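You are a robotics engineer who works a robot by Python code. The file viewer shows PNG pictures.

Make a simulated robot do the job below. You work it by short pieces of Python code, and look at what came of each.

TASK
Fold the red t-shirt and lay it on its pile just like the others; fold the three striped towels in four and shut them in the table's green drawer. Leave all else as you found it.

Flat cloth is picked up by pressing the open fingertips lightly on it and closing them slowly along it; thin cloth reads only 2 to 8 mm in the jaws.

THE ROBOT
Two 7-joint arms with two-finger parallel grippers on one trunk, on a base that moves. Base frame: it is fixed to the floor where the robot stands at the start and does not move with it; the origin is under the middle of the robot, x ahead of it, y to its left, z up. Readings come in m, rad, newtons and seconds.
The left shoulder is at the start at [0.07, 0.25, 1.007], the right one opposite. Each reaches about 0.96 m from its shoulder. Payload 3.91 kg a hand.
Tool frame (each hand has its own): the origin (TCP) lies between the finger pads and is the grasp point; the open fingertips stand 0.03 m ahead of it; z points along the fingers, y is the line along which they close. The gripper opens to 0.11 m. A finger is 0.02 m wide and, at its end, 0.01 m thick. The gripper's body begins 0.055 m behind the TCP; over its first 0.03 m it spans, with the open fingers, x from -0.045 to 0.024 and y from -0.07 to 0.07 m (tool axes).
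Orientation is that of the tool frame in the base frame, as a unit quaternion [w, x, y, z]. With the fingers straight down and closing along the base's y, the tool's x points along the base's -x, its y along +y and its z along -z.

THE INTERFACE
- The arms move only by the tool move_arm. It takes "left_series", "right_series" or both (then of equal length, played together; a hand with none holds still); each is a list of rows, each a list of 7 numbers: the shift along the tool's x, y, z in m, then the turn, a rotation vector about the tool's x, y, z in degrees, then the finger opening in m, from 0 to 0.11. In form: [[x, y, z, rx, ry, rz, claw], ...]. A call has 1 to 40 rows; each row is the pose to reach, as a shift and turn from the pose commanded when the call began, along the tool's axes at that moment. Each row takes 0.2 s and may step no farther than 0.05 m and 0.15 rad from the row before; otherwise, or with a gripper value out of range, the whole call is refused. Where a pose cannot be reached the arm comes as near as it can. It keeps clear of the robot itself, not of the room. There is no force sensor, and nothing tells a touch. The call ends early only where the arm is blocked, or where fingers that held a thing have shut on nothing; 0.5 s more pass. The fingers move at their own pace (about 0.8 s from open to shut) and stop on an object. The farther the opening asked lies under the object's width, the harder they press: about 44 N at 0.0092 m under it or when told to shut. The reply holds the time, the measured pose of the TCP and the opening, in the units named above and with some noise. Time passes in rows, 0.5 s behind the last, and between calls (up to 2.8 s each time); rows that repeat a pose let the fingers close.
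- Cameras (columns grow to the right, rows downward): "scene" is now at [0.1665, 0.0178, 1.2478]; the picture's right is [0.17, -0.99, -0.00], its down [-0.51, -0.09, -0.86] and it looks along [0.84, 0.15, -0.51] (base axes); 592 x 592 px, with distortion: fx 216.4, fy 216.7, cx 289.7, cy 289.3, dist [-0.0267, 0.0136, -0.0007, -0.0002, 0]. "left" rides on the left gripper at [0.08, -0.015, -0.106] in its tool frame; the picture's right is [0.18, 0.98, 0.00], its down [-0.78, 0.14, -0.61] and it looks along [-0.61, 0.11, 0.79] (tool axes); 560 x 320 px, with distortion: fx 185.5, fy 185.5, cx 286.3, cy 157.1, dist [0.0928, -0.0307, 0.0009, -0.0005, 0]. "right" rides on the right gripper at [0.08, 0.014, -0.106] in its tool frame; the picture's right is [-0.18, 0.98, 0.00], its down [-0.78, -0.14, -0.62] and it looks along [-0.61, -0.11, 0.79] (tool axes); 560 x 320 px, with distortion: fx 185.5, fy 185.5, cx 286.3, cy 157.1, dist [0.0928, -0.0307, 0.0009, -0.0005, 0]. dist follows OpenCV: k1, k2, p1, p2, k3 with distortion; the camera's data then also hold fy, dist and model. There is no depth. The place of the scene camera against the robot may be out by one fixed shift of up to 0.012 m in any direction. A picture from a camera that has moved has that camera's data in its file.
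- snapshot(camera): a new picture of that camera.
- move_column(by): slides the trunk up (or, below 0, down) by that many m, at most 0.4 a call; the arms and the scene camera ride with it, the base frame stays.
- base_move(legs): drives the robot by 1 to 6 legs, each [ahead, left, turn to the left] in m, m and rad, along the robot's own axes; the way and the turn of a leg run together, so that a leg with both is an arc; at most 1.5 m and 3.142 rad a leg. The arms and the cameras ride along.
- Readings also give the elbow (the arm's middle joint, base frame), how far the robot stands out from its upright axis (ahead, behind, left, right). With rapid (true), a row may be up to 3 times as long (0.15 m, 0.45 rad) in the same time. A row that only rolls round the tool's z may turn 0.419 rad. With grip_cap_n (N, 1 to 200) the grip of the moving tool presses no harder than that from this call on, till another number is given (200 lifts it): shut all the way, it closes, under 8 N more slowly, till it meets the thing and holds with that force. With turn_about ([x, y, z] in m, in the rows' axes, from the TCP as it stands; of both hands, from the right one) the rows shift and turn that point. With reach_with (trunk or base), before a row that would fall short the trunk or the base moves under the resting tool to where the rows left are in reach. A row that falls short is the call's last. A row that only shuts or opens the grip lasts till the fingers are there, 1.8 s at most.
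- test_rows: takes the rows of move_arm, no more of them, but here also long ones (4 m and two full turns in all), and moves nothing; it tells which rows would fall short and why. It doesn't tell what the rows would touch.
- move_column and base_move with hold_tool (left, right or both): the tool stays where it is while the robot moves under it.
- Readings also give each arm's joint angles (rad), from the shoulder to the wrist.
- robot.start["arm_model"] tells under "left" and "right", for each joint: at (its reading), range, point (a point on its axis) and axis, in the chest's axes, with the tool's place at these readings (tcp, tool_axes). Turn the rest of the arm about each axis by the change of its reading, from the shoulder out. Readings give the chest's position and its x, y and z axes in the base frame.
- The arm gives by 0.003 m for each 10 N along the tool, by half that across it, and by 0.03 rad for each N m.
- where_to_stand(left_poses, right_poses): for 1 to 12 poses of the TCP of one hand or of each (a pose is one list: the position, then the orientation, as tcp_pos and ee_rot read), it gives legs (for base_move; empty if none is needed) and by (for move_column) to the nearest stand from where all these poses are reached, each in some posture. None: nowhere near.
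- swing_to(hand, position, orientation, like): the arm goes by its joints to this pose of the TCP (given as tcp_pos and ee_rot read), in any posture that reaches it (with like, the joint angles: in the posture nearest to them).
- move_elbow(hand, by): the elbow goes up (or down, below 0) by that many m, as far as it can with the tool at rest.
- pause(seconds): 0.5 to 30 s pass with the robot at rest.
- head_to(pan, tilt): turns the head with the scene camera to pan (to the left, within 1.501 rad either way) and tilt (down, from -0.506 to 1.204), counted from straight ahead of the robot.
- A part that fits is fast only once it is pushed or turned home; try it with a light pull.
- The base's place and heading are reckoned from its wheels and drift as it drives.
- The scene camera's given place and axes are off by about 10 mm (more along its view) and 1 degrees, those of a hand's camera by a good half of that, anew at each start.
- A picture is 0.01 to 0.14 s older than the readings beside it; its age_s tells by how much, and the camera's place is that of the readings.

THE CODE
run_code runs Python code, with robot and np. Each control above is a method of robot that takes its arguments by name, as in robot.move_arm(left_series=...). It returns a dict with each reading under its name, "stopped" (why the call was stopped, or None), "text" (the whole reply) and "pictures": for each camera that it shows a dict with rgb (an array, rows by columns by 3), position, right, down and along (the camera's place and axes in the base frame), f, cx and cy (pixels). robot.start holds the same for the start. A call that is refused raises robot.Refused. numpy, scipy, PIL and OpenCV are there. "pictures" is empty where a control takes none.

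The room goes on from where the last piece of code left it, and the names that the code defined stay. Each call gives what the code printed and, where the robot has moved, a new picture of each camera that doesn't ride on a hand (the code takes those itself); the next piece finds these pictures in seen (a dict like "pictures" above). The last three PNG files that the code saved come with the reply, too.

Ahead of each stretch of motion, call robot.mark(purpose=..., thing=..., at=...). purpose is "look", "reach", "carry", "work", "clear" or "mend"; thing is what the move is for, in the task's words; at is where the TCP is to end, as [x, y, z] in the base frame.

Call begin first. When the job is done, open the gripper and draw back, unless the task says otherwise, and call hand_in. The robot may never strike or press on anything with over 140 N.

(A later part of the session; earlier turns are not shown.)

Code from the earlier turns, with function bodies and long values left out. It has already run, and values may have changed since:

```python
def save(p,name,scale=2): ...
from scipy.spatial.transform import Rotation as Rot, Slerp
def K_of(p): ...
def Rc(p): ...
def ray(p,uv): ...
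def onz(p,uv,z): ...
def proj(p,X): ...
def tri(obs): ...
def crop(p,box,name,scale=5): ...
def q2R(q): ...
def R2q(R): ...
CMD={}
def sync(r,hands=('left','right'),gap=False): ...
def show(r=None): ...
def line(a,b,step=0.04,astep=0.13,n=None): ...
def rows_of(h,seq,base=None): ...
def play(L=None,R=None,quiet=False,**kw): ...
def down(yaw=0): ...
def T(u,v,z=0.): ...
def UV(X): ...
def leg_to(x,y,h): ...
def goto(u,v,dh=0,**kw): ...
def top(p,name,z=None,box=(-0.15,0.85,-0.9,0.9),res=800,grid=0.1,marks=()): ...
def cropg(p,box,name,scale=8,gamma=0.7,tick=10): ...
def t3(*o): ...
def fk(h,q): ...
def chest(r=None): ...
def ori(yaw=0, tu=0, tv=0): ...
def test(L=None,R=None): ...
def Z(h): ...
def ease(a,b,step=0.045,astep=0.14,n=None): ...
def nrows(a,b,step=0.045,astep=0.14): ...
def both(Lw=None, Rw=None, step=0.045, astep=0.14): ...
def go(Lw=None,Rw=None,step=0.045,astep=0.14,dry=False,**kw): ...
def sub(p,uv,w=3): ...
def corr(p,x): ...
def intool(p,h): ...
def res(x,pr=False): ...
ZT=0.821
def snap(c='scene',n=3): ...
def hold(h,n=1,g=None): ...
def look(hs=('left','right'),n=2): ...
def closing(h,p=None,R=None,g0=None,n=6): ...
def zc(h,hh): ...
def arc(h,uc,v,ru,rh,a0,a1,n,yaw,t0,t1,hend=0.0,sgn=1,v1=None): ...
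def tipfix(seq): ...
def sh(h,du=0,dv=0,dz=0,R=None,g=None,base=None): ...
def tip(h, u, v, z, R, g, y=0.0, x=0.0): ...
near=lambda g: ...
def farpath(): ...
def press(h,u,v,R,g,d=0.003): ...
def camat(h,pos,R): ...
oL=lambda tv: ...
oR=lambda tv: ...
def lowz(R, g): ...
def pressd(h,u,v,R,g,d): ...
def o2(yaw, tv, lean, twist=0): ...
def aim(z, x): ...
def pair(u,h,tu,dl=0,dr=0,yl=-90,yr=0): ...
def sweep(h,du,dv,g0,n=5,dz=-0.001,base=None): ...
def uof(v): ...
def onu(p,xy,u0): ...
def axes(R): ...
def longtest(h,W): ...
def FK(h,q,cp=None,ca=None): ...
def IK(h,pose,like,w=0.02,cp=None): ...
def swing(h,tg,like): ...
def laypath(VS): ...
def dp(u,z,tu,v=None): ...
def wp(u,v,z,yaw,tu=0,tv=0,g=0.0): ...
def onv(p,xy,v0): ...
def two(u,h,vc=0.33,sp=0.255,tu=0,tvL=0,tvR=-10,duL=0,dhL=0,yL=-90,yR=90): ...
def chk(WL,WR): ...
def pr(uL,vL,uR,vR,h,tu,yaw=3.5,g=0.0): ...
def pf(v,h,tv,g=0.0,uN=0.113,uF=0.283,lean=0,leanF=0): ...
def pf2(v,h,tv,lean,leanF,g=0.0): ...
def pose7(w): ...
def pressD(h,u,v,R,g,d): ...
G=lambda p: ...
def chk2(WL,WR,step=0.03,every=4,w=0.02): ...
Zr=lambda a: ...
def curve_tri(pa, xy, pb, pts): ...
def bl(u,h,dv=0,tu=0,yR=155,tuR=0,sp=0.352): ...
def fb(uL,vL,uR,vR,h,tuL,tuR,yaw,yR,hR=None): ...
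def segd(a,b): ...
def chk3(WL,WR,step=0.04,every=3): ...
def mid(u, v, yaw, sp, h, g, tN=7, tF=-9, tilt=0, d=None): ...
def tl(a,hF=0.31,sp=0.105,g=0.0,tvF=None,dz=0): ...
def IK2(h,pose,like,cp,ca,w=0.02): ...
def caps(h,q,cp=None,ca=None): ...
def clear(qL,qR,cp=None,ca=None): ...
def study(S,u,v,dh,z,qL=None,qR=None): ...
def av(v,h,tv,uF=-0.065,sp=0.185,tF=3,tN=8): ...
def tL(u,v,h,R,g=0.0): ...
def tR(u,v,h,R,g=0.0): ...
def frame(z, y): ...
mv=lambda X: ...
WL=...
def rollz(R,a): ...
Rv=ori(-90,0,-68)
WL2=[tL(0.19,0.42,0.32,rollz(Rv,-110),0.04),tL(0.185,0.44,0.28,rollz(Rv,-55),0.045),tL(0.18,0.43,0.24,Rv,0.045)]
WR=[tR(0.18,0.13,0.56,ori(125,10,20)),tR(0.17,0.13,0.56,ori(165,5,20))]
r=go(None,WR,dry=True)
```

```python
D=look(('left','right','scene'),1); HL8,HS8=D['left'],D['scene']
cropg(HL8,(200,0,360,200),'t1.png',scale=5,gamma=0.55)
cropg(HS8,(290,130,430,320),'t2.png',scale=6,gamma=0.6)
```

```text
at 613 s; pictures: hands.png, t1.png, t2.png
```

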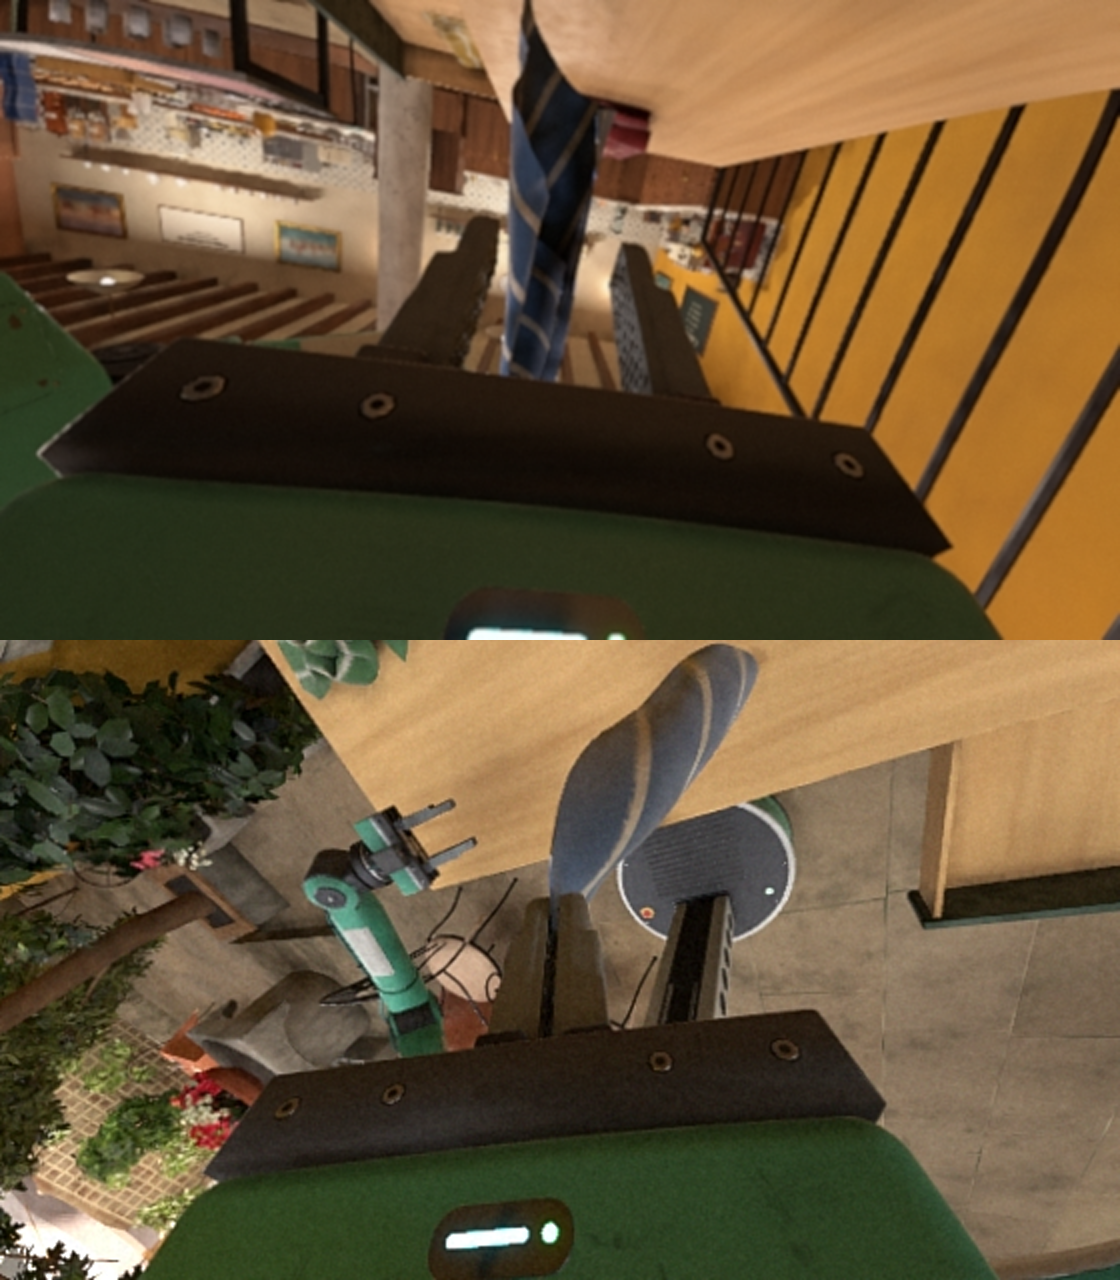

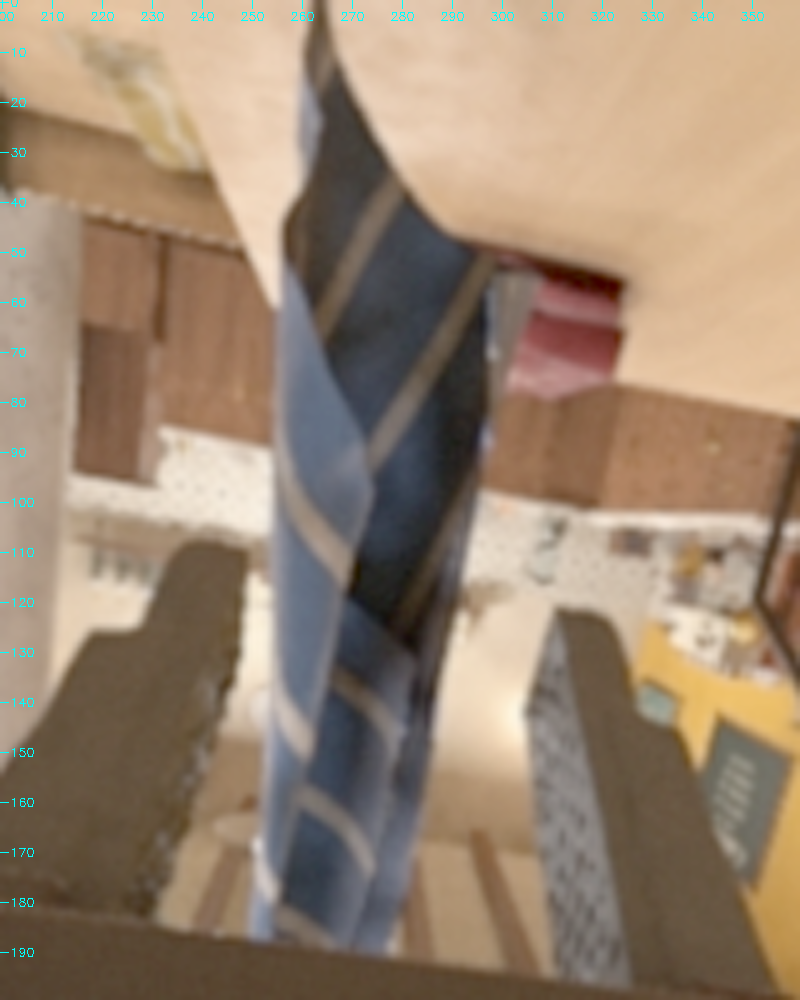

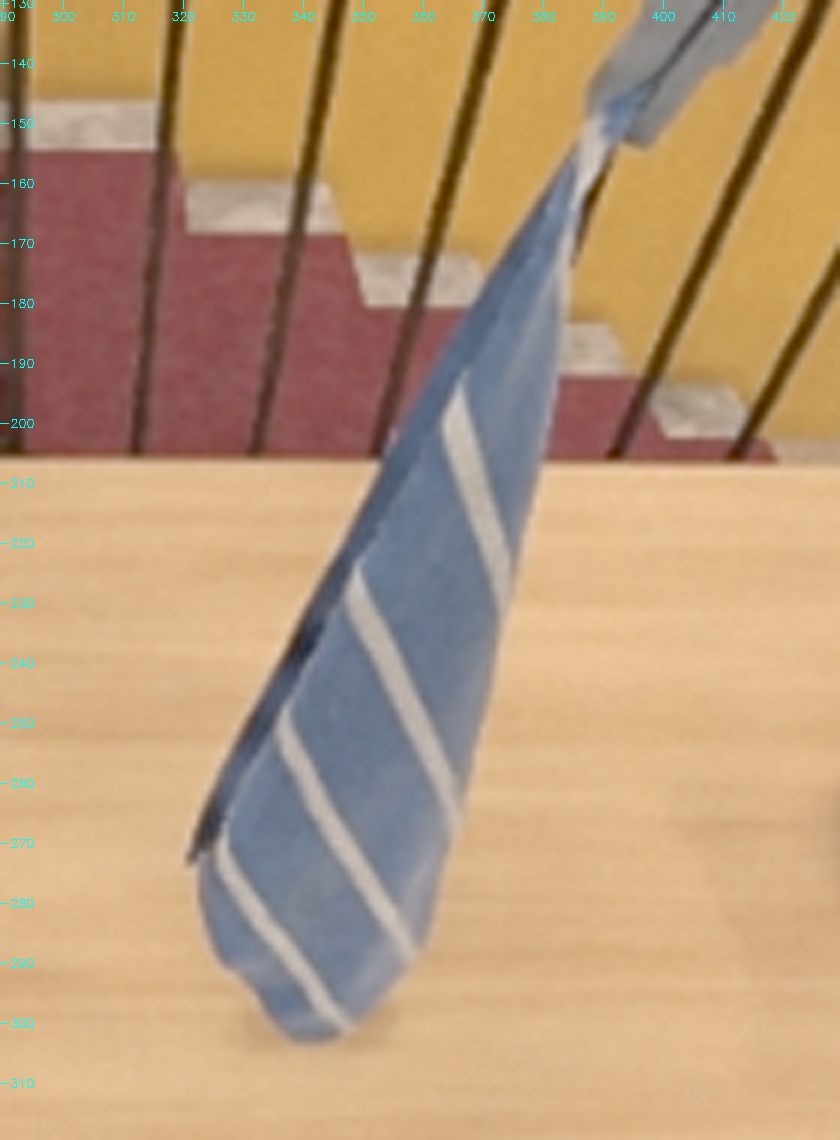

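```python
t3((HL8,(299,54)),(HS8,(321,273.5)))
t3((HL8,(297.5,70)),(HS8,(326,262)))
WR=[tR(0.17,0.13,0.60,ori(165,5,20))]
WL=[tL(0.20,0.29,0.195,ori(-90,0,-92),0.04)]
chk3(WL,WR); r=go(WL,WR,dry=True)
if 'every' in r['text']:
    robot.mark(purpose='reach',thing='blue striped towel',at=[float(x) for x in WL[-1][0]])
    go(WL,WR,step=0.04)
    D=look(('left','scene'),1); HL9,HS9=D['left'],D['scene']
    cropg(HL9,(200,0,360,200),'t1.png',scale=5,gamma=0.5)
    cropg(HS9,(280,220,380,310),'t2.png',scale=9,gamma=0.6)
```

```text
[0.2017 0.2151 0.9578] [array([-0.5, -0.7]), array([ 0. , -0.4])]
[0.2143 0.2006 0.9873] [array([3.6, 5.1]), array([-0.2,  3.1])]
2 [ 0.45  0.33 -0.57  1.35  1.99 -1.13 -1.52] 0.0 [ 1.58  0.75 -0.95  1.72  1.8  -1.84 -1.83] 0.0 (0.36, 'up', 'up')
3 [ 0.45  0.23 -0.55  1.23  2.04 -1.15 -1.63] 0.0 [ 1.6   0.74 -0.94  1.7   1.81 -1.86 -1.83] 0.0 (0.36, 'up', 'up')
worst (0.36, 'up', 'up')
every row is in reach
left [0.8861 0.5373 1.0148] cmd [0.8865 0.5376 1.015 ] gap 0.041 roterr 0.2 elbow [0.5041, 0.8301, 1.0431] q [0.445, 0.236, -0.555, 1.25, 2.042, -1.14, -1.628]
right [0.8775 0.3348 1.4517] cmd [0.8794 0.3348 1.4521] gap 0.0021 roterr 0.2 elbow [0.717, -0.0011, 1.4242] q [1.656, 0.771, -1.023, 1.723, 1.852, -1.812, -1.826]
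t 618.1 base [0.2919, 0.4698, 0.117] chest [0.2971, 0.4684, 1.3883] stopped None
at 619 s; pictures: scene, hands.png, t1.png, t2.png
```

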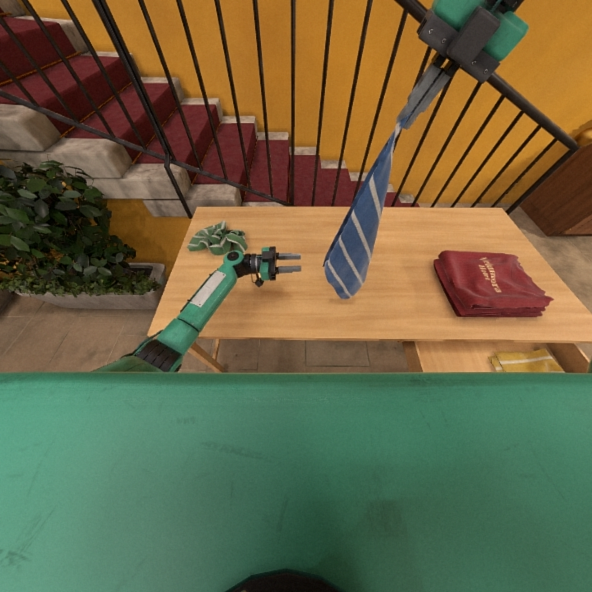

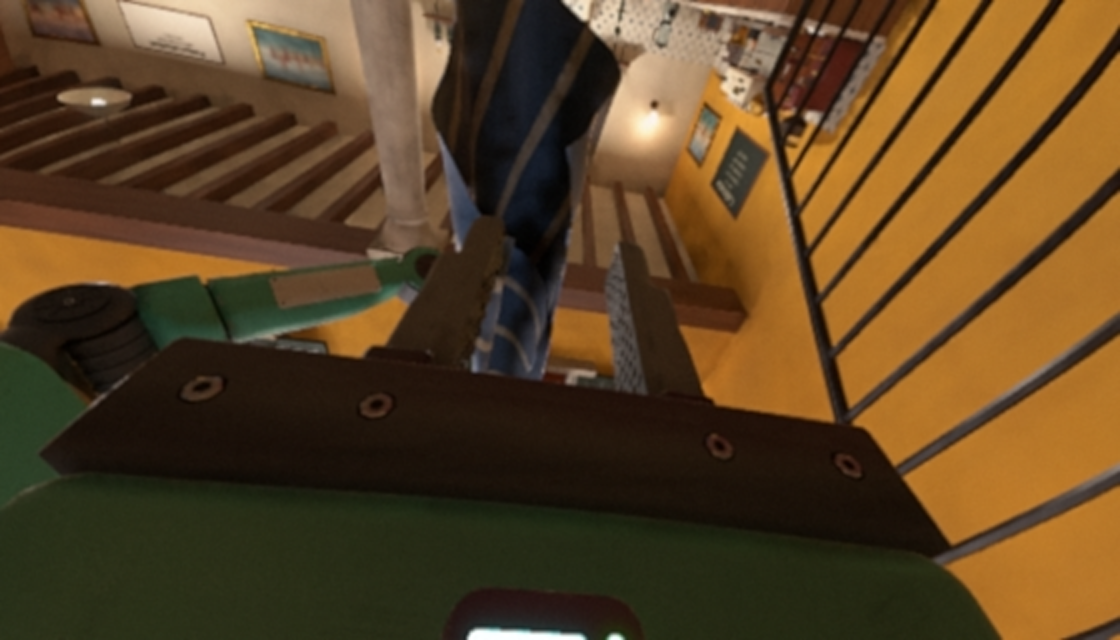

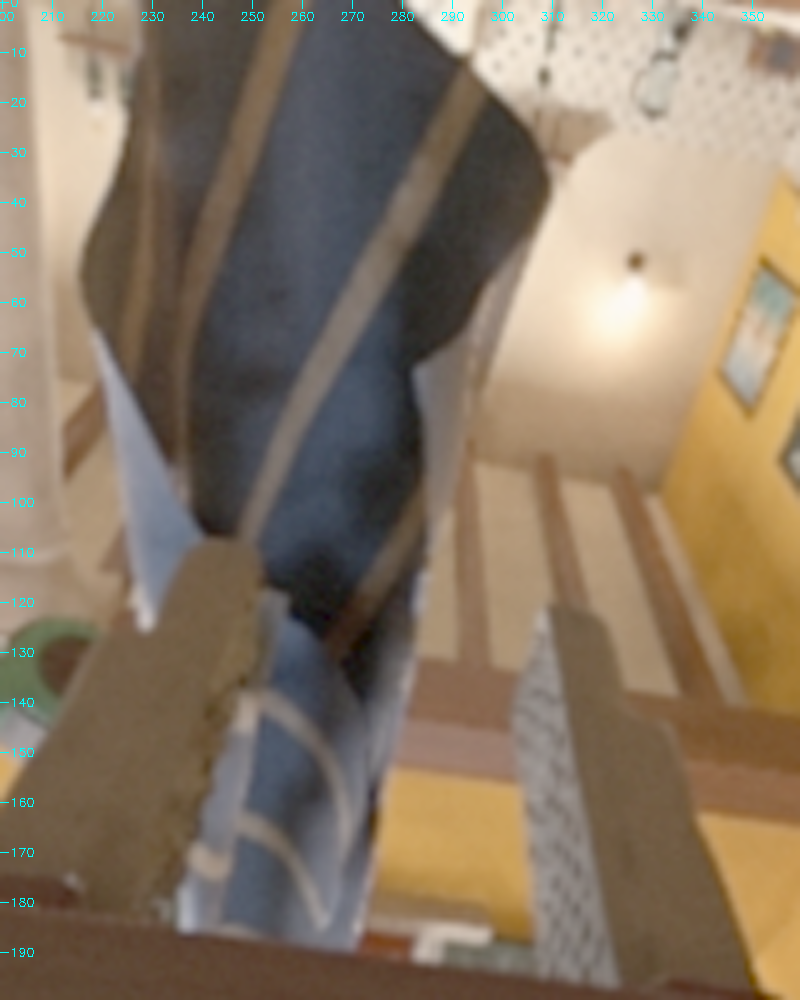

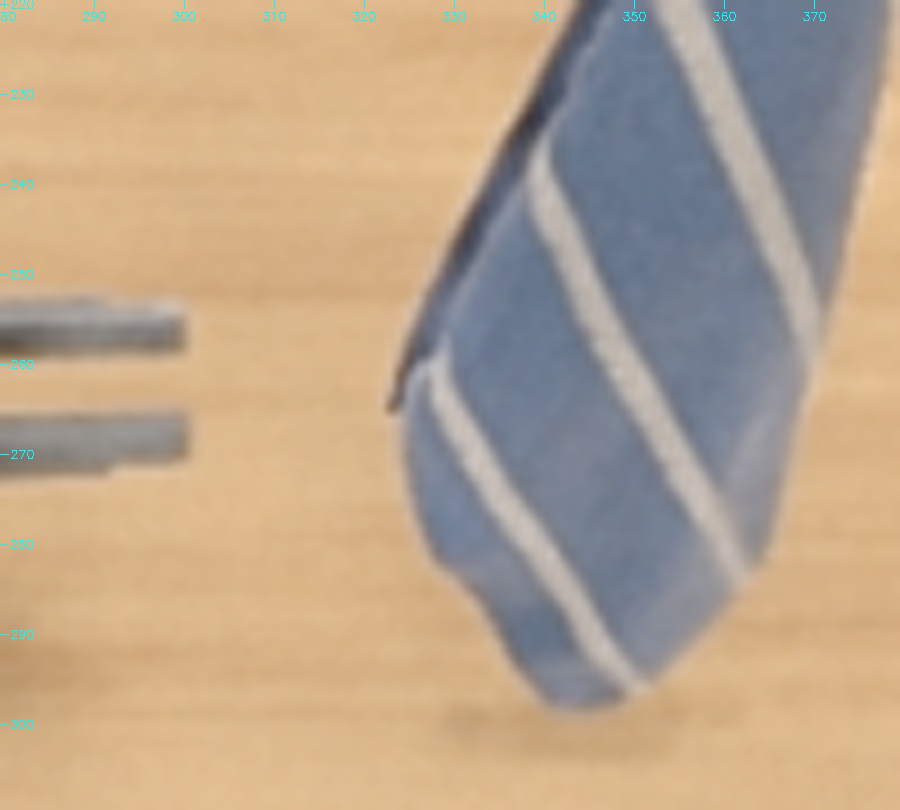

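```python
Xd,e=tri(((HL9,(282.5,73)),(HS9,(322.7,265.5)))); Xd=UV(Xd); print(Xd,e)
RA=Zr(10)*ori(-90,0,-100)
W=[tip('left',Xd[0]-0.002,Xd[1]+0.025,Xd[2]+0.012,RA,0.036),tip('left',Xd[0]+0.007,Xd[1]-0.027,Xd[2]+0.019,RA,0.032)]
r=go(W,None,dry=True)
if 'every' in r['text']:
    robot.mark(purpose='reach',thing='blue striped towel',at=[float(x) for x in W[-1][0]])
    L,_=both(W,None,step=[0.03,0.02]); L+=closing('left',W[-1][0],RA,0.032,3)
    play(L,None)
    D=look(('left','scene'),1)
    cropg(D['scene'],(280,220,380,310),'t2.png',scale=9,gamma=0.6)
    print(np.linalg.norm((CMD['left'][0]+CMD['left'][1].apply([0,0,.03]))-(CMD['right'][0]+CMD['right'][1].apply([0,0,.03]))))
```

```text
[0.1999 0.2135 0.9997] [array([1.3, 1.6]), array([0.1, 0.6])]
every row is in reach
left [0.9009 0.4339 1.0126] cmd [0.9013 0.4342 1.0135] gap 0.002 roterr 0.3 elbow [0.4971, 0.7392, 1.025] q [0.384, 0.009, -0.524, 1.173, 2.033, -0.946, -1.785]
right [0.8775 0.3344 1.4517] cmd [0.8794 0.3348 1.4521] gap 0.0021 roterr 0.2 elbow [0.7169, -0.0011, 1.425] q [1.655, 0.771, -1.023, 1.724, 1.85, -1.81, -1.826]
t 621.9 base [0.2919, 0.4698, 0.117] chest [0.2971, 0.4676, 1.3894] stopped None
0.4108844157194698
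at 622 s; pictures: scene, hands.png, t2.png
```

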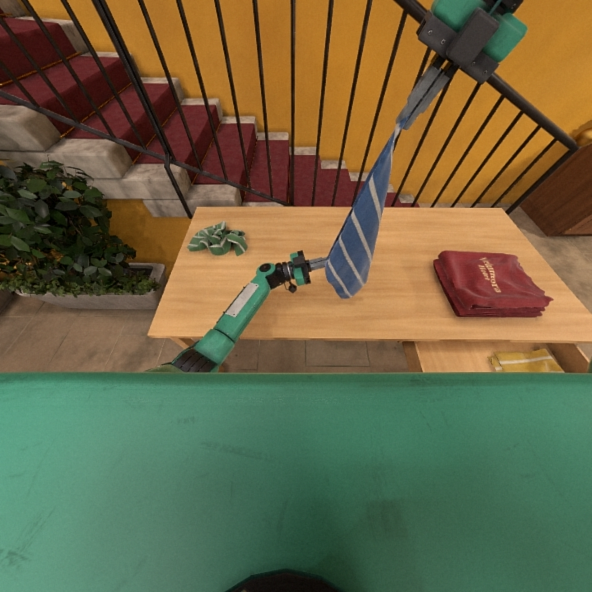

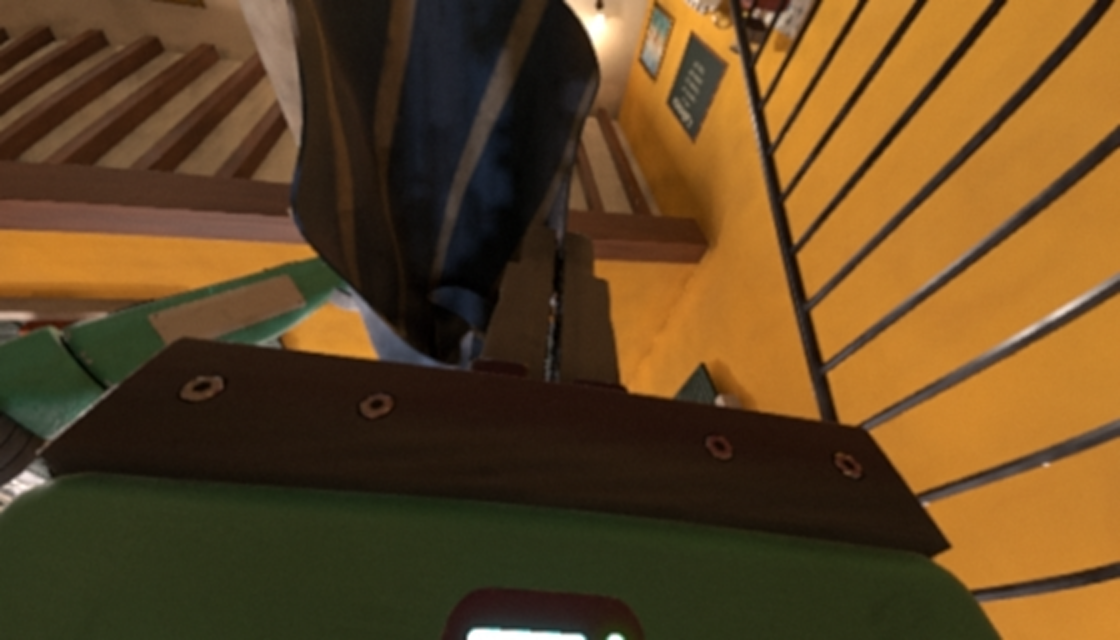

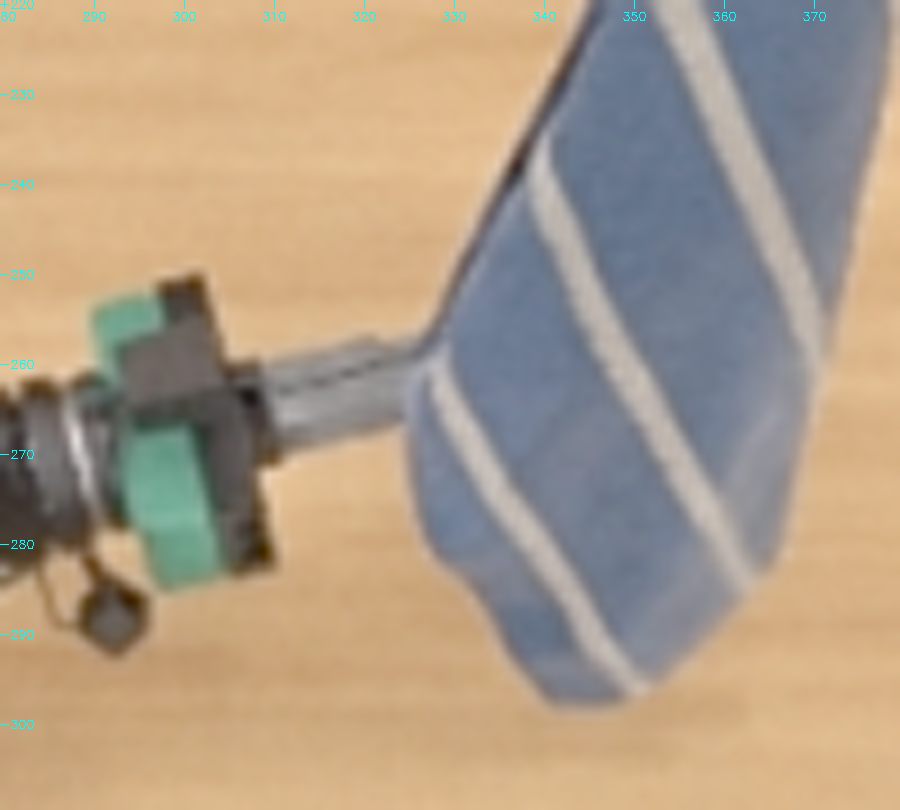

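```python
WL=[tL(0.17,0.31,0.25,Zr(6)*ori(-90,0,-68)),tL(0.13,0.43,0.32,Zr(2)*ori(-90,0,-36)),tL(0.09,0.521,0.37,ori(-90,0,-10))]
WR=[tR(0.145,0.125,0.54,ori(188,3,22)),tR(0.115,0.12,0.45,ori(210,0,24)),tR(0.09,0.119,0.37,ori(230,-2,26))]
chk3(WL,WR); r=go(WL,WR,dry=True)
if 'every' in r['text']:
    robot.mark(purpose='work',thing='blue striped towel',at=[float(x) for x in WL[-1][0]])
    go(WL,WR,step=0.04)
    D=look(('left','right','scene'),1)
    cropg(D['scene'],(170,170,430,350),'t2.png',scale=4,gamma=0.7)
```

```text
2 [ 0.45  0.32 -0.68  1.55  1.75 -0.84 -1.24] 0.0 [ 1.56  0.82 -1.01  1.79  1.85 -1.76 -2.06] 0.0 (0.33, 'fing', 'fing')
5 [ 0.59  0.56 -0.76  1.79  1.53 -1.   -0.82] 0.0 [ 1.46  0.88 -0.99  1.88  1.84 -1.71 -2.3 ] 0.0 (0.301, 'fing', 'fing')
8 [ 0.77  0.71 -0.8   1.95  1.47 -1.29 -0.59] 0.0 [ 1.34  0.94 -0.99  1.96  1.81 -1.63 -2.55] 0.0 (0.295, 'fing', 'fing')
11 [ 0.95  0.8  -0.85  2.05  1.47 -1.61 -0.47] 0.0 [ 1.21  0.99 -1.01  2.03  1.77 -1.53 -2.83] 0.0 (0.326, 'fing', 'fing')
13 [ 1.06  0.83 -0.89  2.11  1.49 -1.82 -0.41] 0.0 [ 0.81  0.83 -0.58  2.07  1.58 -1.75 -2.98] 0.05 (0.348, 'back', 'cam')
worst (0.292, 'fing', 'fing')
every row is in reach
left [0.751 0.729 1.221] cmd [0.7515 0.7283 1.2205] gap 0.002 roterr 0.1 elbow [0.5441, 1.0439, 1.2749] q [1.094, 0.855, -0.932, 2.119, 1.508, -1.791, -0.405]
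right [0.8034 0.3114 1.2201] cmd [0.8053 0.3114 1.2209] gap 0.0022 roterr 0.2 elbow [0.6319, -0.0372, 1.2118] q [0.801, 0.848, -0.578, 2.084, 1.585, -1.742, -3.007]
t 625.6 base [0.292, 0.4698, 0.117] chest [0.2966, 0.4688, 1.39] stopped None
at 626 s; pictures: scene, hands.png, t2.png
```

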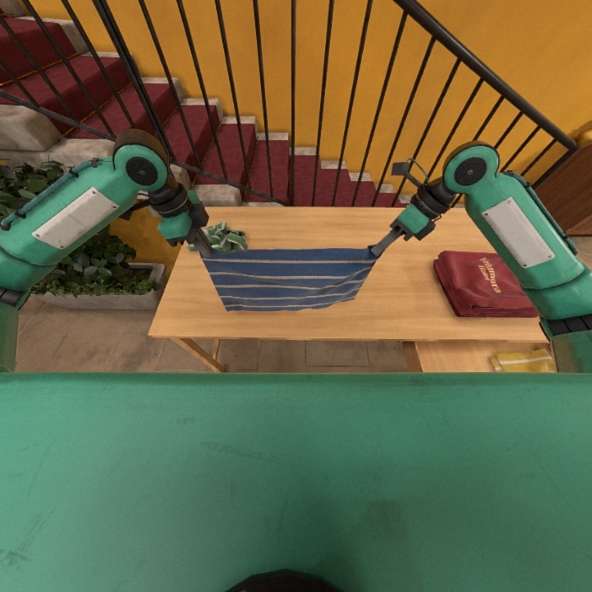

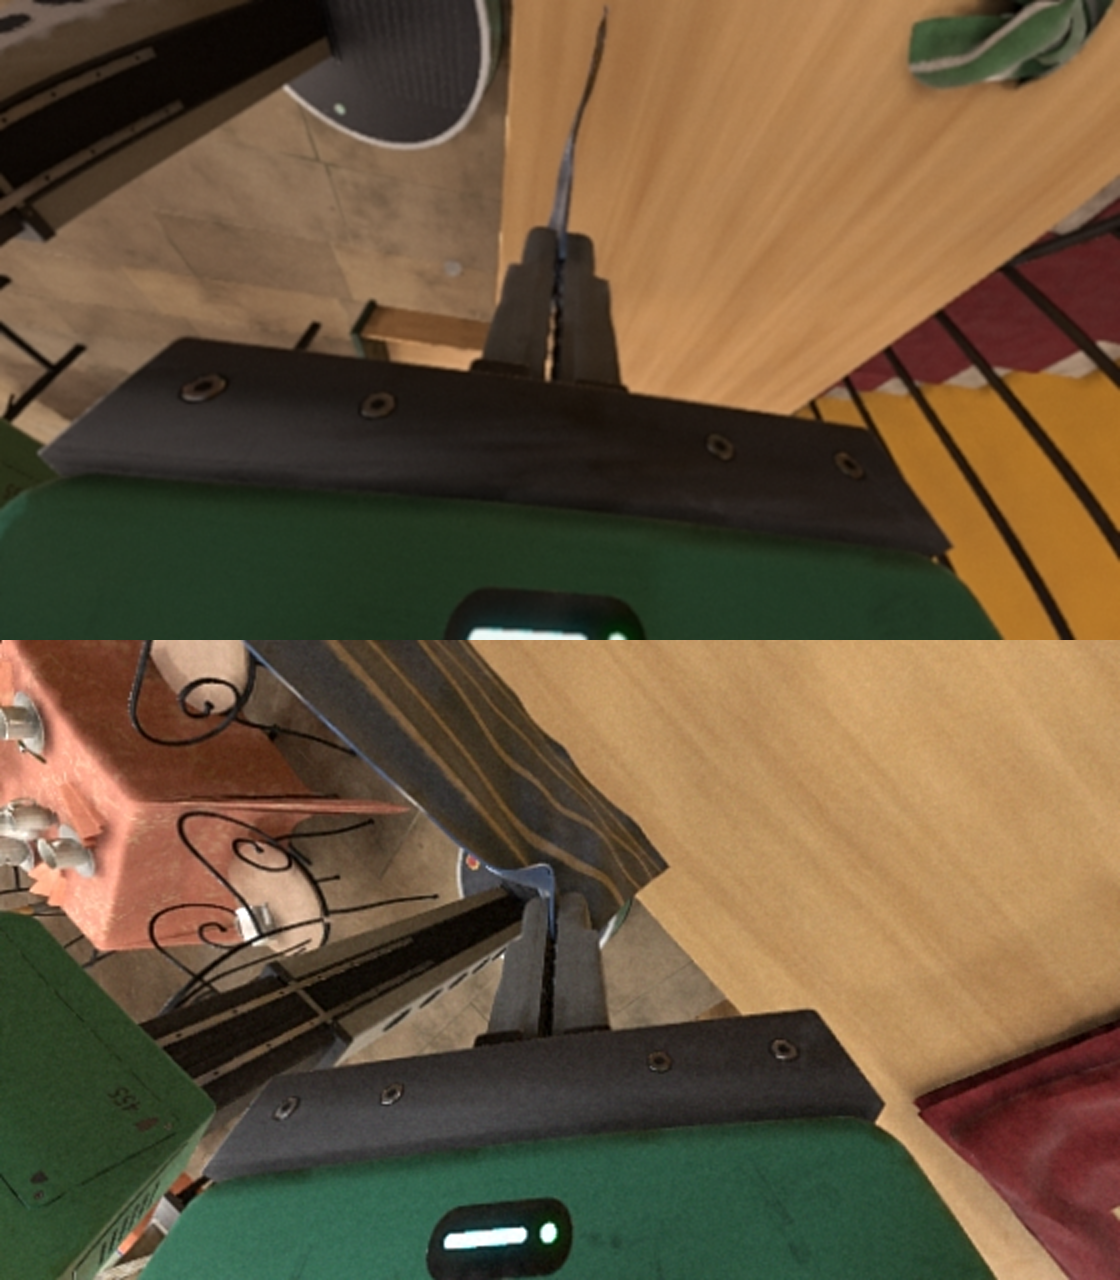

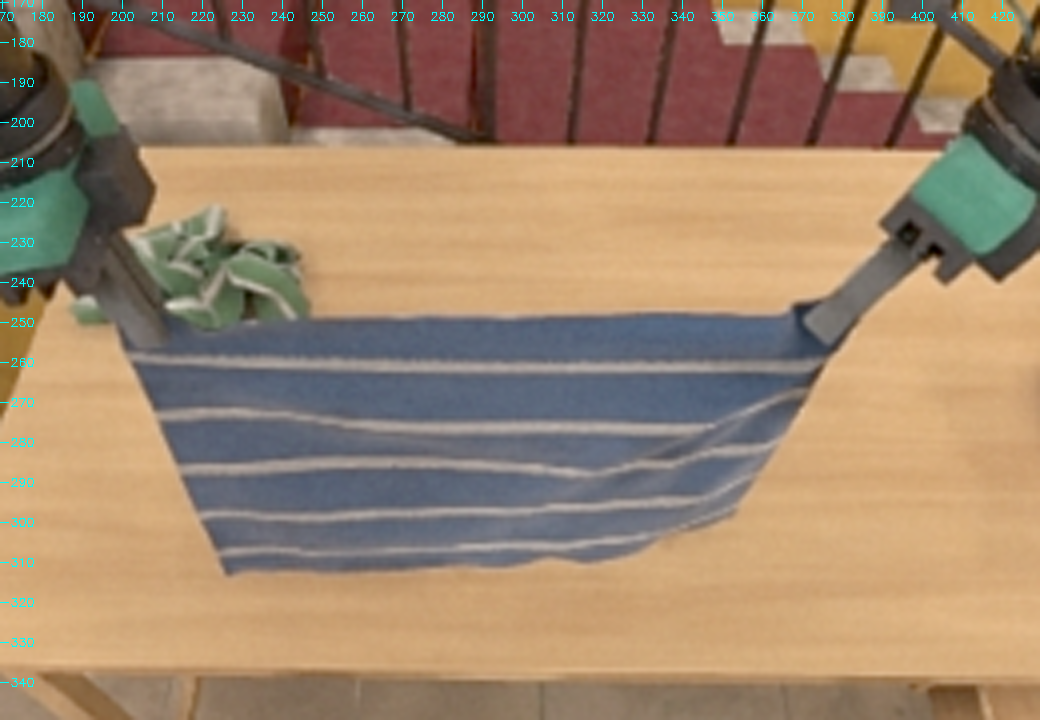

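```python
def b2(u,h,tu,yR,tuR,vc=0.325,sp=0.402,tvR=18,tvL=-8):
    return tL(u,vc+sp/2,h,ori(-90,tu,tvL)),tR(u,vc-sp/2,h,ori(yR,tuR,tvR))
S=[b2(0.0,0.355,-3,222,-6),b2(-0.065,0.32,-9,218,-12),b2(-0.07,0.25,-10,215,-14),b2(0.03,0.235,-8,210,-12),b2(0.12,0.18,-10,203,-12),b2(0.20,0.14,-14,197,-12),b2(0.26,0.12,-15,193,-12),b2(0.295,0.115,-15,191,-12)]
WL,WR=[s[0] for s in S],[s[1] for s in S]
chk3(WL,WR,every=4); r=go(WL,WR,dry=True)
if 'every' in r['text']:
    robot.mark(purpose='work',thing='blue striped towel',at=[float(x) for x in WL[-1][0]])
    go(WL,WR,step=[0.04,0.03,0.03,0.03,0.028,0.028,0.025,0.02])
    D=look(('left','right','scene'),2)
    top(G(D['scene']),'t1.png',box=(-0.05,0.45,0.0,0.7),res=1600,grid=0.05)
```

```text
3 [ 0.98  0.96 -0.96  2.4   1.56 -1.77 -0.22] 0.0 [ 0.7   0.93 -0.63  2.36  1.62 -1.79 -2.62] 0.0 (0.332, 'back', 'cam')
7 [ 0.81  0.97 -1.08  2.33  1.37 -1.65 -0.32] 0.0 [ 0.53  0.93 -0.73  2.27  1.45 -1.68 -2.64] 0.0 (0.333, 'back', 'body')
11 [ 0.88  0.81 -1.1   1.91  1.33 -1.63 -0.58] 0.0 [ 0.66  0.75 -0.79  1.86  1.36 -1.69 -2.74] 0.0 (0.329, 'back', 'body')
15 [ 0.95  0.59 -1.14  1.38  1.33 -1.62 -0.87] 0.0 [ 0.78  0.56 -0.85  1.4   1.28 -1.65 -2.85] 0.0 (0.327, 'back', 'body')
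18 [ 1.07  0.35 -1.17  0.83  1.32 -1.59 -1.15] 0.0 [ 1.02  0.4  -1.07  0.88  1.39 -1.52 -2.98] 0.0 (0.326, 'back', 'body')
worst (0.326, 'back', 'body')
every row is in reach
left [0.9612 0.7597 0.9656] cmd [0.962  0.759  0.9647] gap 0.002 roterr 0.1 elbow [0.652, 0.8929, 1.2169] q [1.08, 0.372, -1.192, 0.874, 1.342, -1.592, -1.127]
right [1.0113 0.3473 0.9667] cmd [1.0126 0.3467 0.9669] gap 0.0022 roterr 0.5 elbow [0.7209, 0.133, 1.1829] q [0.962, 0.382, -0.927, 0.923, 1.267, -1.593, -2.978]
t 633.8 base [0.2919, 0.4698, 0.117] chest [0.298, 0.4692, 1.3885] stopped None
at 634 s; pictures: scene, hands.png, t1.png
```

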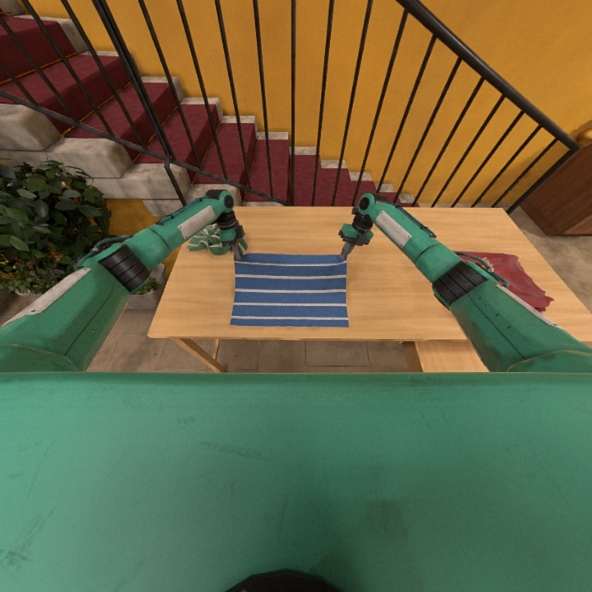

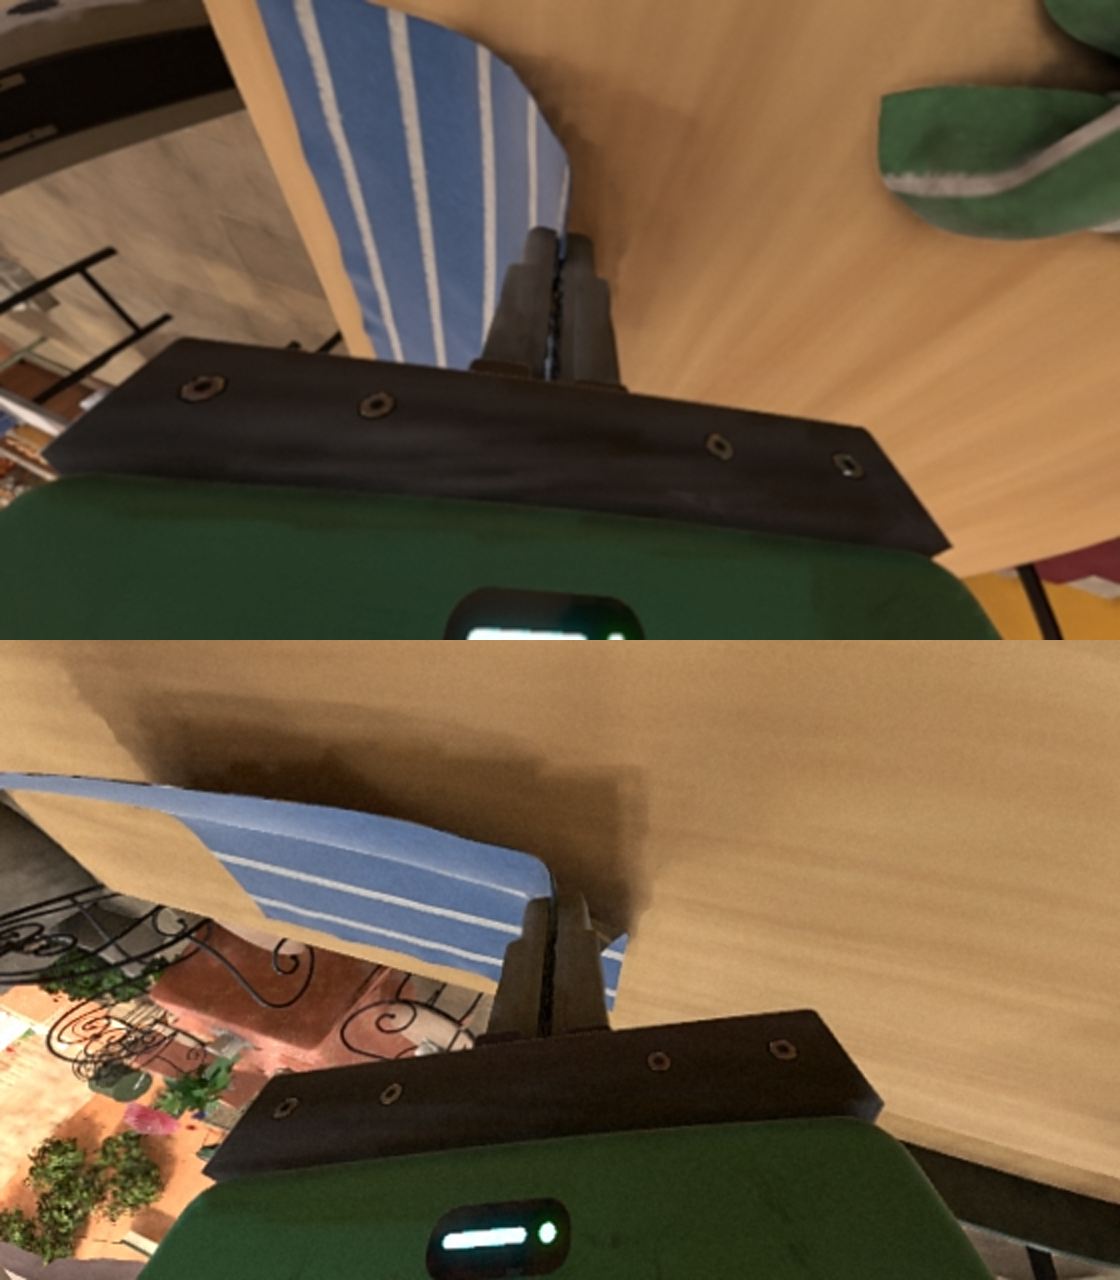

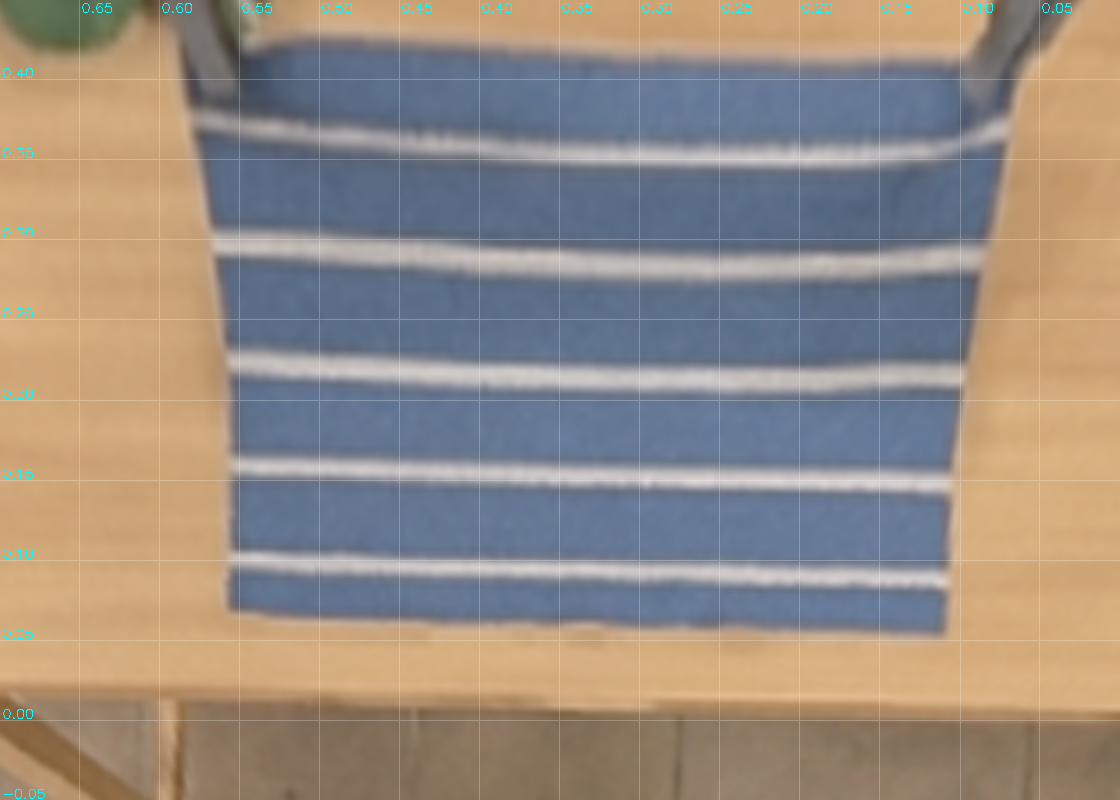

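```python
def f2(uL,uR,h,tuL,tuR,yR,vL=0.535,tvR=14):
    return tL(uL,vL,h,Zr(-2)*ori(-90,tuL,-5)),tR(uR,vL-0.402,h,ori(yR,tuR,tvR))
S=[f2(0.245,0.238,0.118,0,-4,197,0.53),f2(0.185,0.172,0.098,18,8,208,0.533),f2(0.138,0.121,0.058,34,18,218),f2(0.113,0.094,0.026,43,25,225),f2(0.110,0.091,0.015,45,26,226)]
WL,WR=[s[0] for s in S],[s[1] for s in S]
chk3(WL,WR); r=go(WL,WR,dry=True)
if 'every' in r['text']:
    robot.mark(purpose='work',thing='blue striped towel',at=[float(x) for x in WL[-1][0]])
    go(WL,WR,step=0.025)
    D=look(('left','right','scene'),2)
    top(G(D['scene']),'t1.png',z=ZT+0.005,box=(-0.05,0.35,0.0,0.7),res=1600,grid=0.05)
```

```text
2 [ 0.91  0.67 -1.21  1.55  1.05 -1.34 -0.79] 0.0 [ 0.77  0.6  -0.95  1.49  1.12 -1.44 -2.85] 0.0 (0.314, 'back', 'body')
5 [ 0.67  0.82 -1.23  1.87  0.54 -1.1  -0.48] 0.0 [ 0.57  0.76 -1.    1.81  0.86 -1.19 -2.86] 0.0 (0.318, 'back', 'body')
8 [ 0.37  0.84 -1.22  1.91 -0.11 -0.92 -0.17] 0.0 [ 0.37  0.82 -1.07  1.91  0.46 -0.94 -2.87] 0.0 (0.32, 'back', 'cam')
9 [ 0.34  0.82 -1.21  1.88 -0.19 -0.9  -0.13] 0.0 [ 0.35  0.82 -1.07  1.89  0.42 -0.91 -2.87] 0.0 (0.319, 'back', 'cam')
worst (0.312, 'wrist', 'body')
every row is in reach
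left [0.7487 0.7412 0.8577] cmd [0.7489 0.74   0.8571] gap 0.002 roterr 0.3 elbow [0.41, 1.022, 1.133] q [0.398, 0.841, -1.288, 1.881, -0.197, -0.895, -0.072]
right [0.7895 0.3304 0.8668] cmd [0.7898 0.3298 0.8651] gap 0.0022 roterr 0.5 elbow [0.556, -0.0429, 1.145] q [0.469, 0.853, -1.23, 1.901, 0.396, -0.871, -2.749]
t 637.2 base [0.2919, 0.4698, 0.117] chest [0.2946, 0.4691, 1.3892] stopped None
at 638 s; pictures: scene, hands.png, t1.png
```

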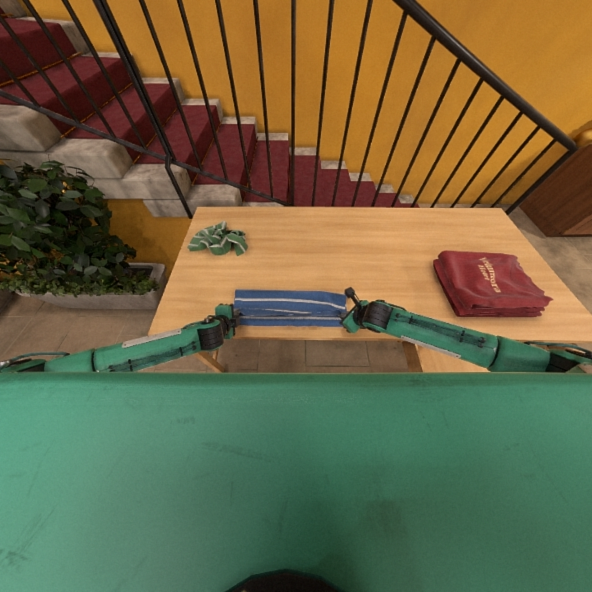

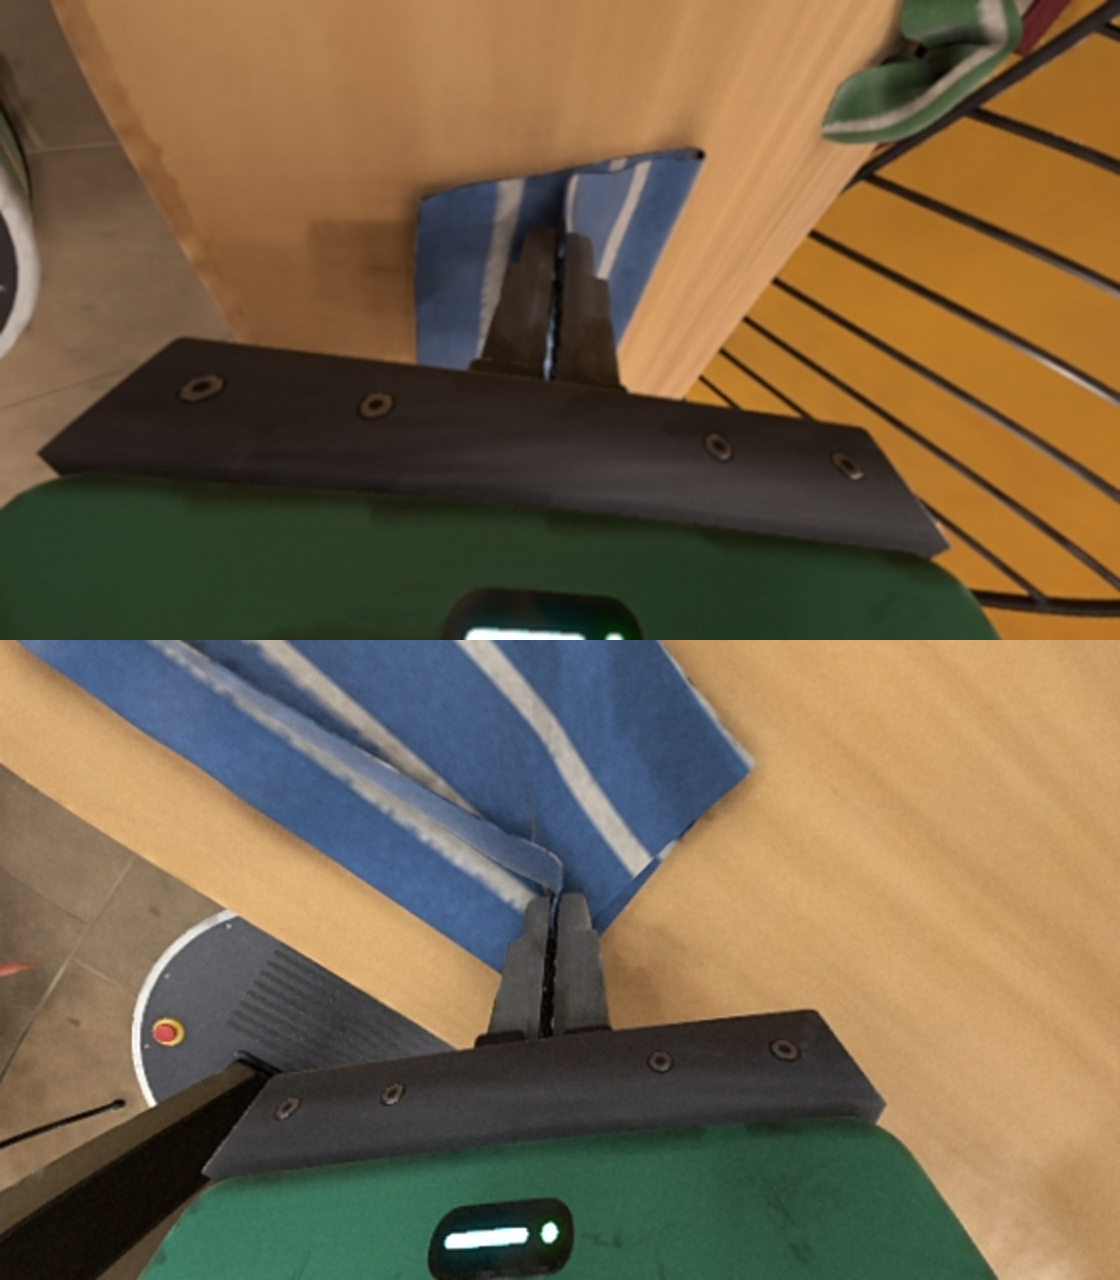

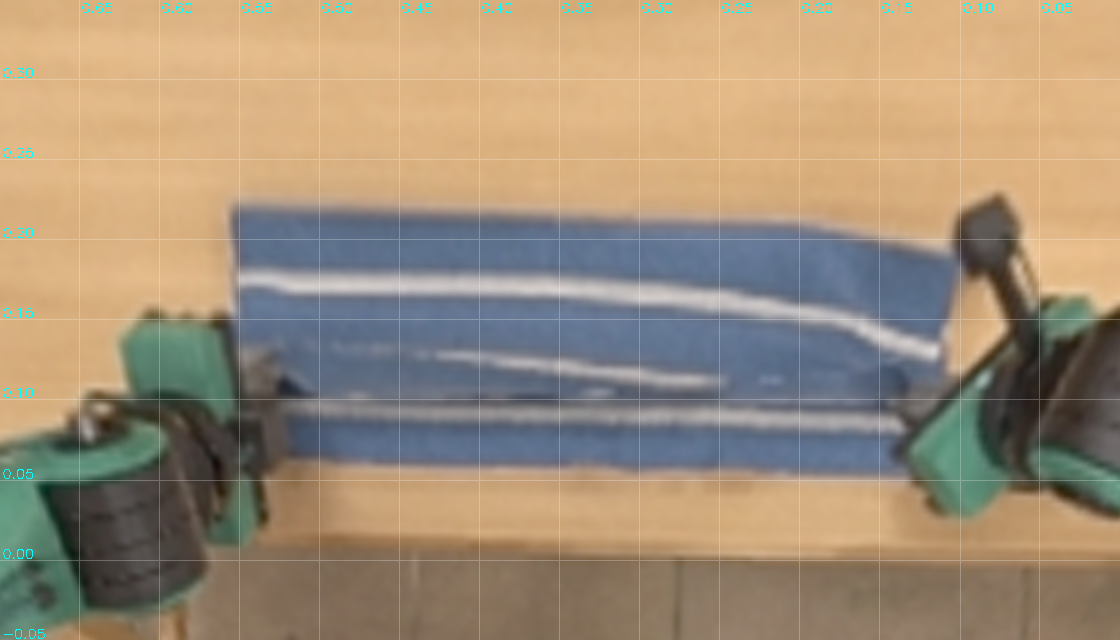

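```python
S=[f2(0.15,0.15,0.06,34,22,220),f2(0.205,0.215,0.085,20,14,210,0.533),f2(0.22,0.232,0.07,20,14,207,0.533),f2(0.17,0.183,0.062,32,24,219),f2(0.135,0.147,0.035,42,32,230),f2(0.125,0.137,0.018,46,36,234)]
WL,WR=[s[0] for s in S],[s[1] for s in S]
chk3(WL,WR); r=go(WL,WR,dry=True)
if 'every' in r['text']:
    robot.mark(purpose='mend',thing='blue striped towel',at=[float(x) for x in WL[-1][0]])
    go(WL,WR,step=0.03)
    D=look(('left','right','scene'),2)
    top(G(D['scene']),'t1.png',z=ZT+0.005,box=(-0.05,0.35,0.0,0.7),res=1600,grid=0.05)
```

```text
2 [ 0.72  0.81 -1.3   1.82  0.55 -1.05 -0.46] 0.0 [ 0.69  0.76 -1.16  1.72  0.85 -1.04 -2.85] 0.0 (0.318, 'back', 'body')
5 [ 0.76  0.76 -1.28  1.71  0.65 -1.05 -0.56] 0.0 [ 0.72  0.7  -1.14  1.6   0.9  -1.05 -2.87] 0.0 (0.316, 'back', 'body')
8 [ 0.56  0.83 -1.27  1.87  0.19 -0.96 -0.3 ] 0.0 [ 0.59  0.79 -1.19  1.79  0.55 -0.89 -2.85] 0.0 (0.32, 'back', 'cam')
10 [ 0.38  0.81 -1.24  1.85 -0.19 -0.88 -0.11] 0.0 [ 0.45  0.81 -1.2   1.81  0.21 -0.78 -2.82] 0.0 (0.311, 'back', 'cam')
worst (0.311, 'back', 'cam')
every row is in reach
left [0.763  0.7428 0.8611] cmd [0.7634 0.7418 0.8597] gap 0.002 roterr 0.4 elbow [0.417, 1.0202, 1.1321] q [0.417, 0.831, -1.286, 1.861, -0.199, -0.887, -0.075]
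right [0.8298 0.3356 0.8661] cmd [0.831  0.3352 0.8654] gap 0.0021 roterr 0.3 elbow [0.58, -0.034, 1.1528] q [0.569, 0.834, -1.358, 1.826, 0.161, -0.768, -2.683]
t 641.0 base [0.2919, 0.4698, 0.117] chest [0.2946, 0.469, 1.3894] stopped None
at 642 s; pictures: scene, hands.png, t1.png
```

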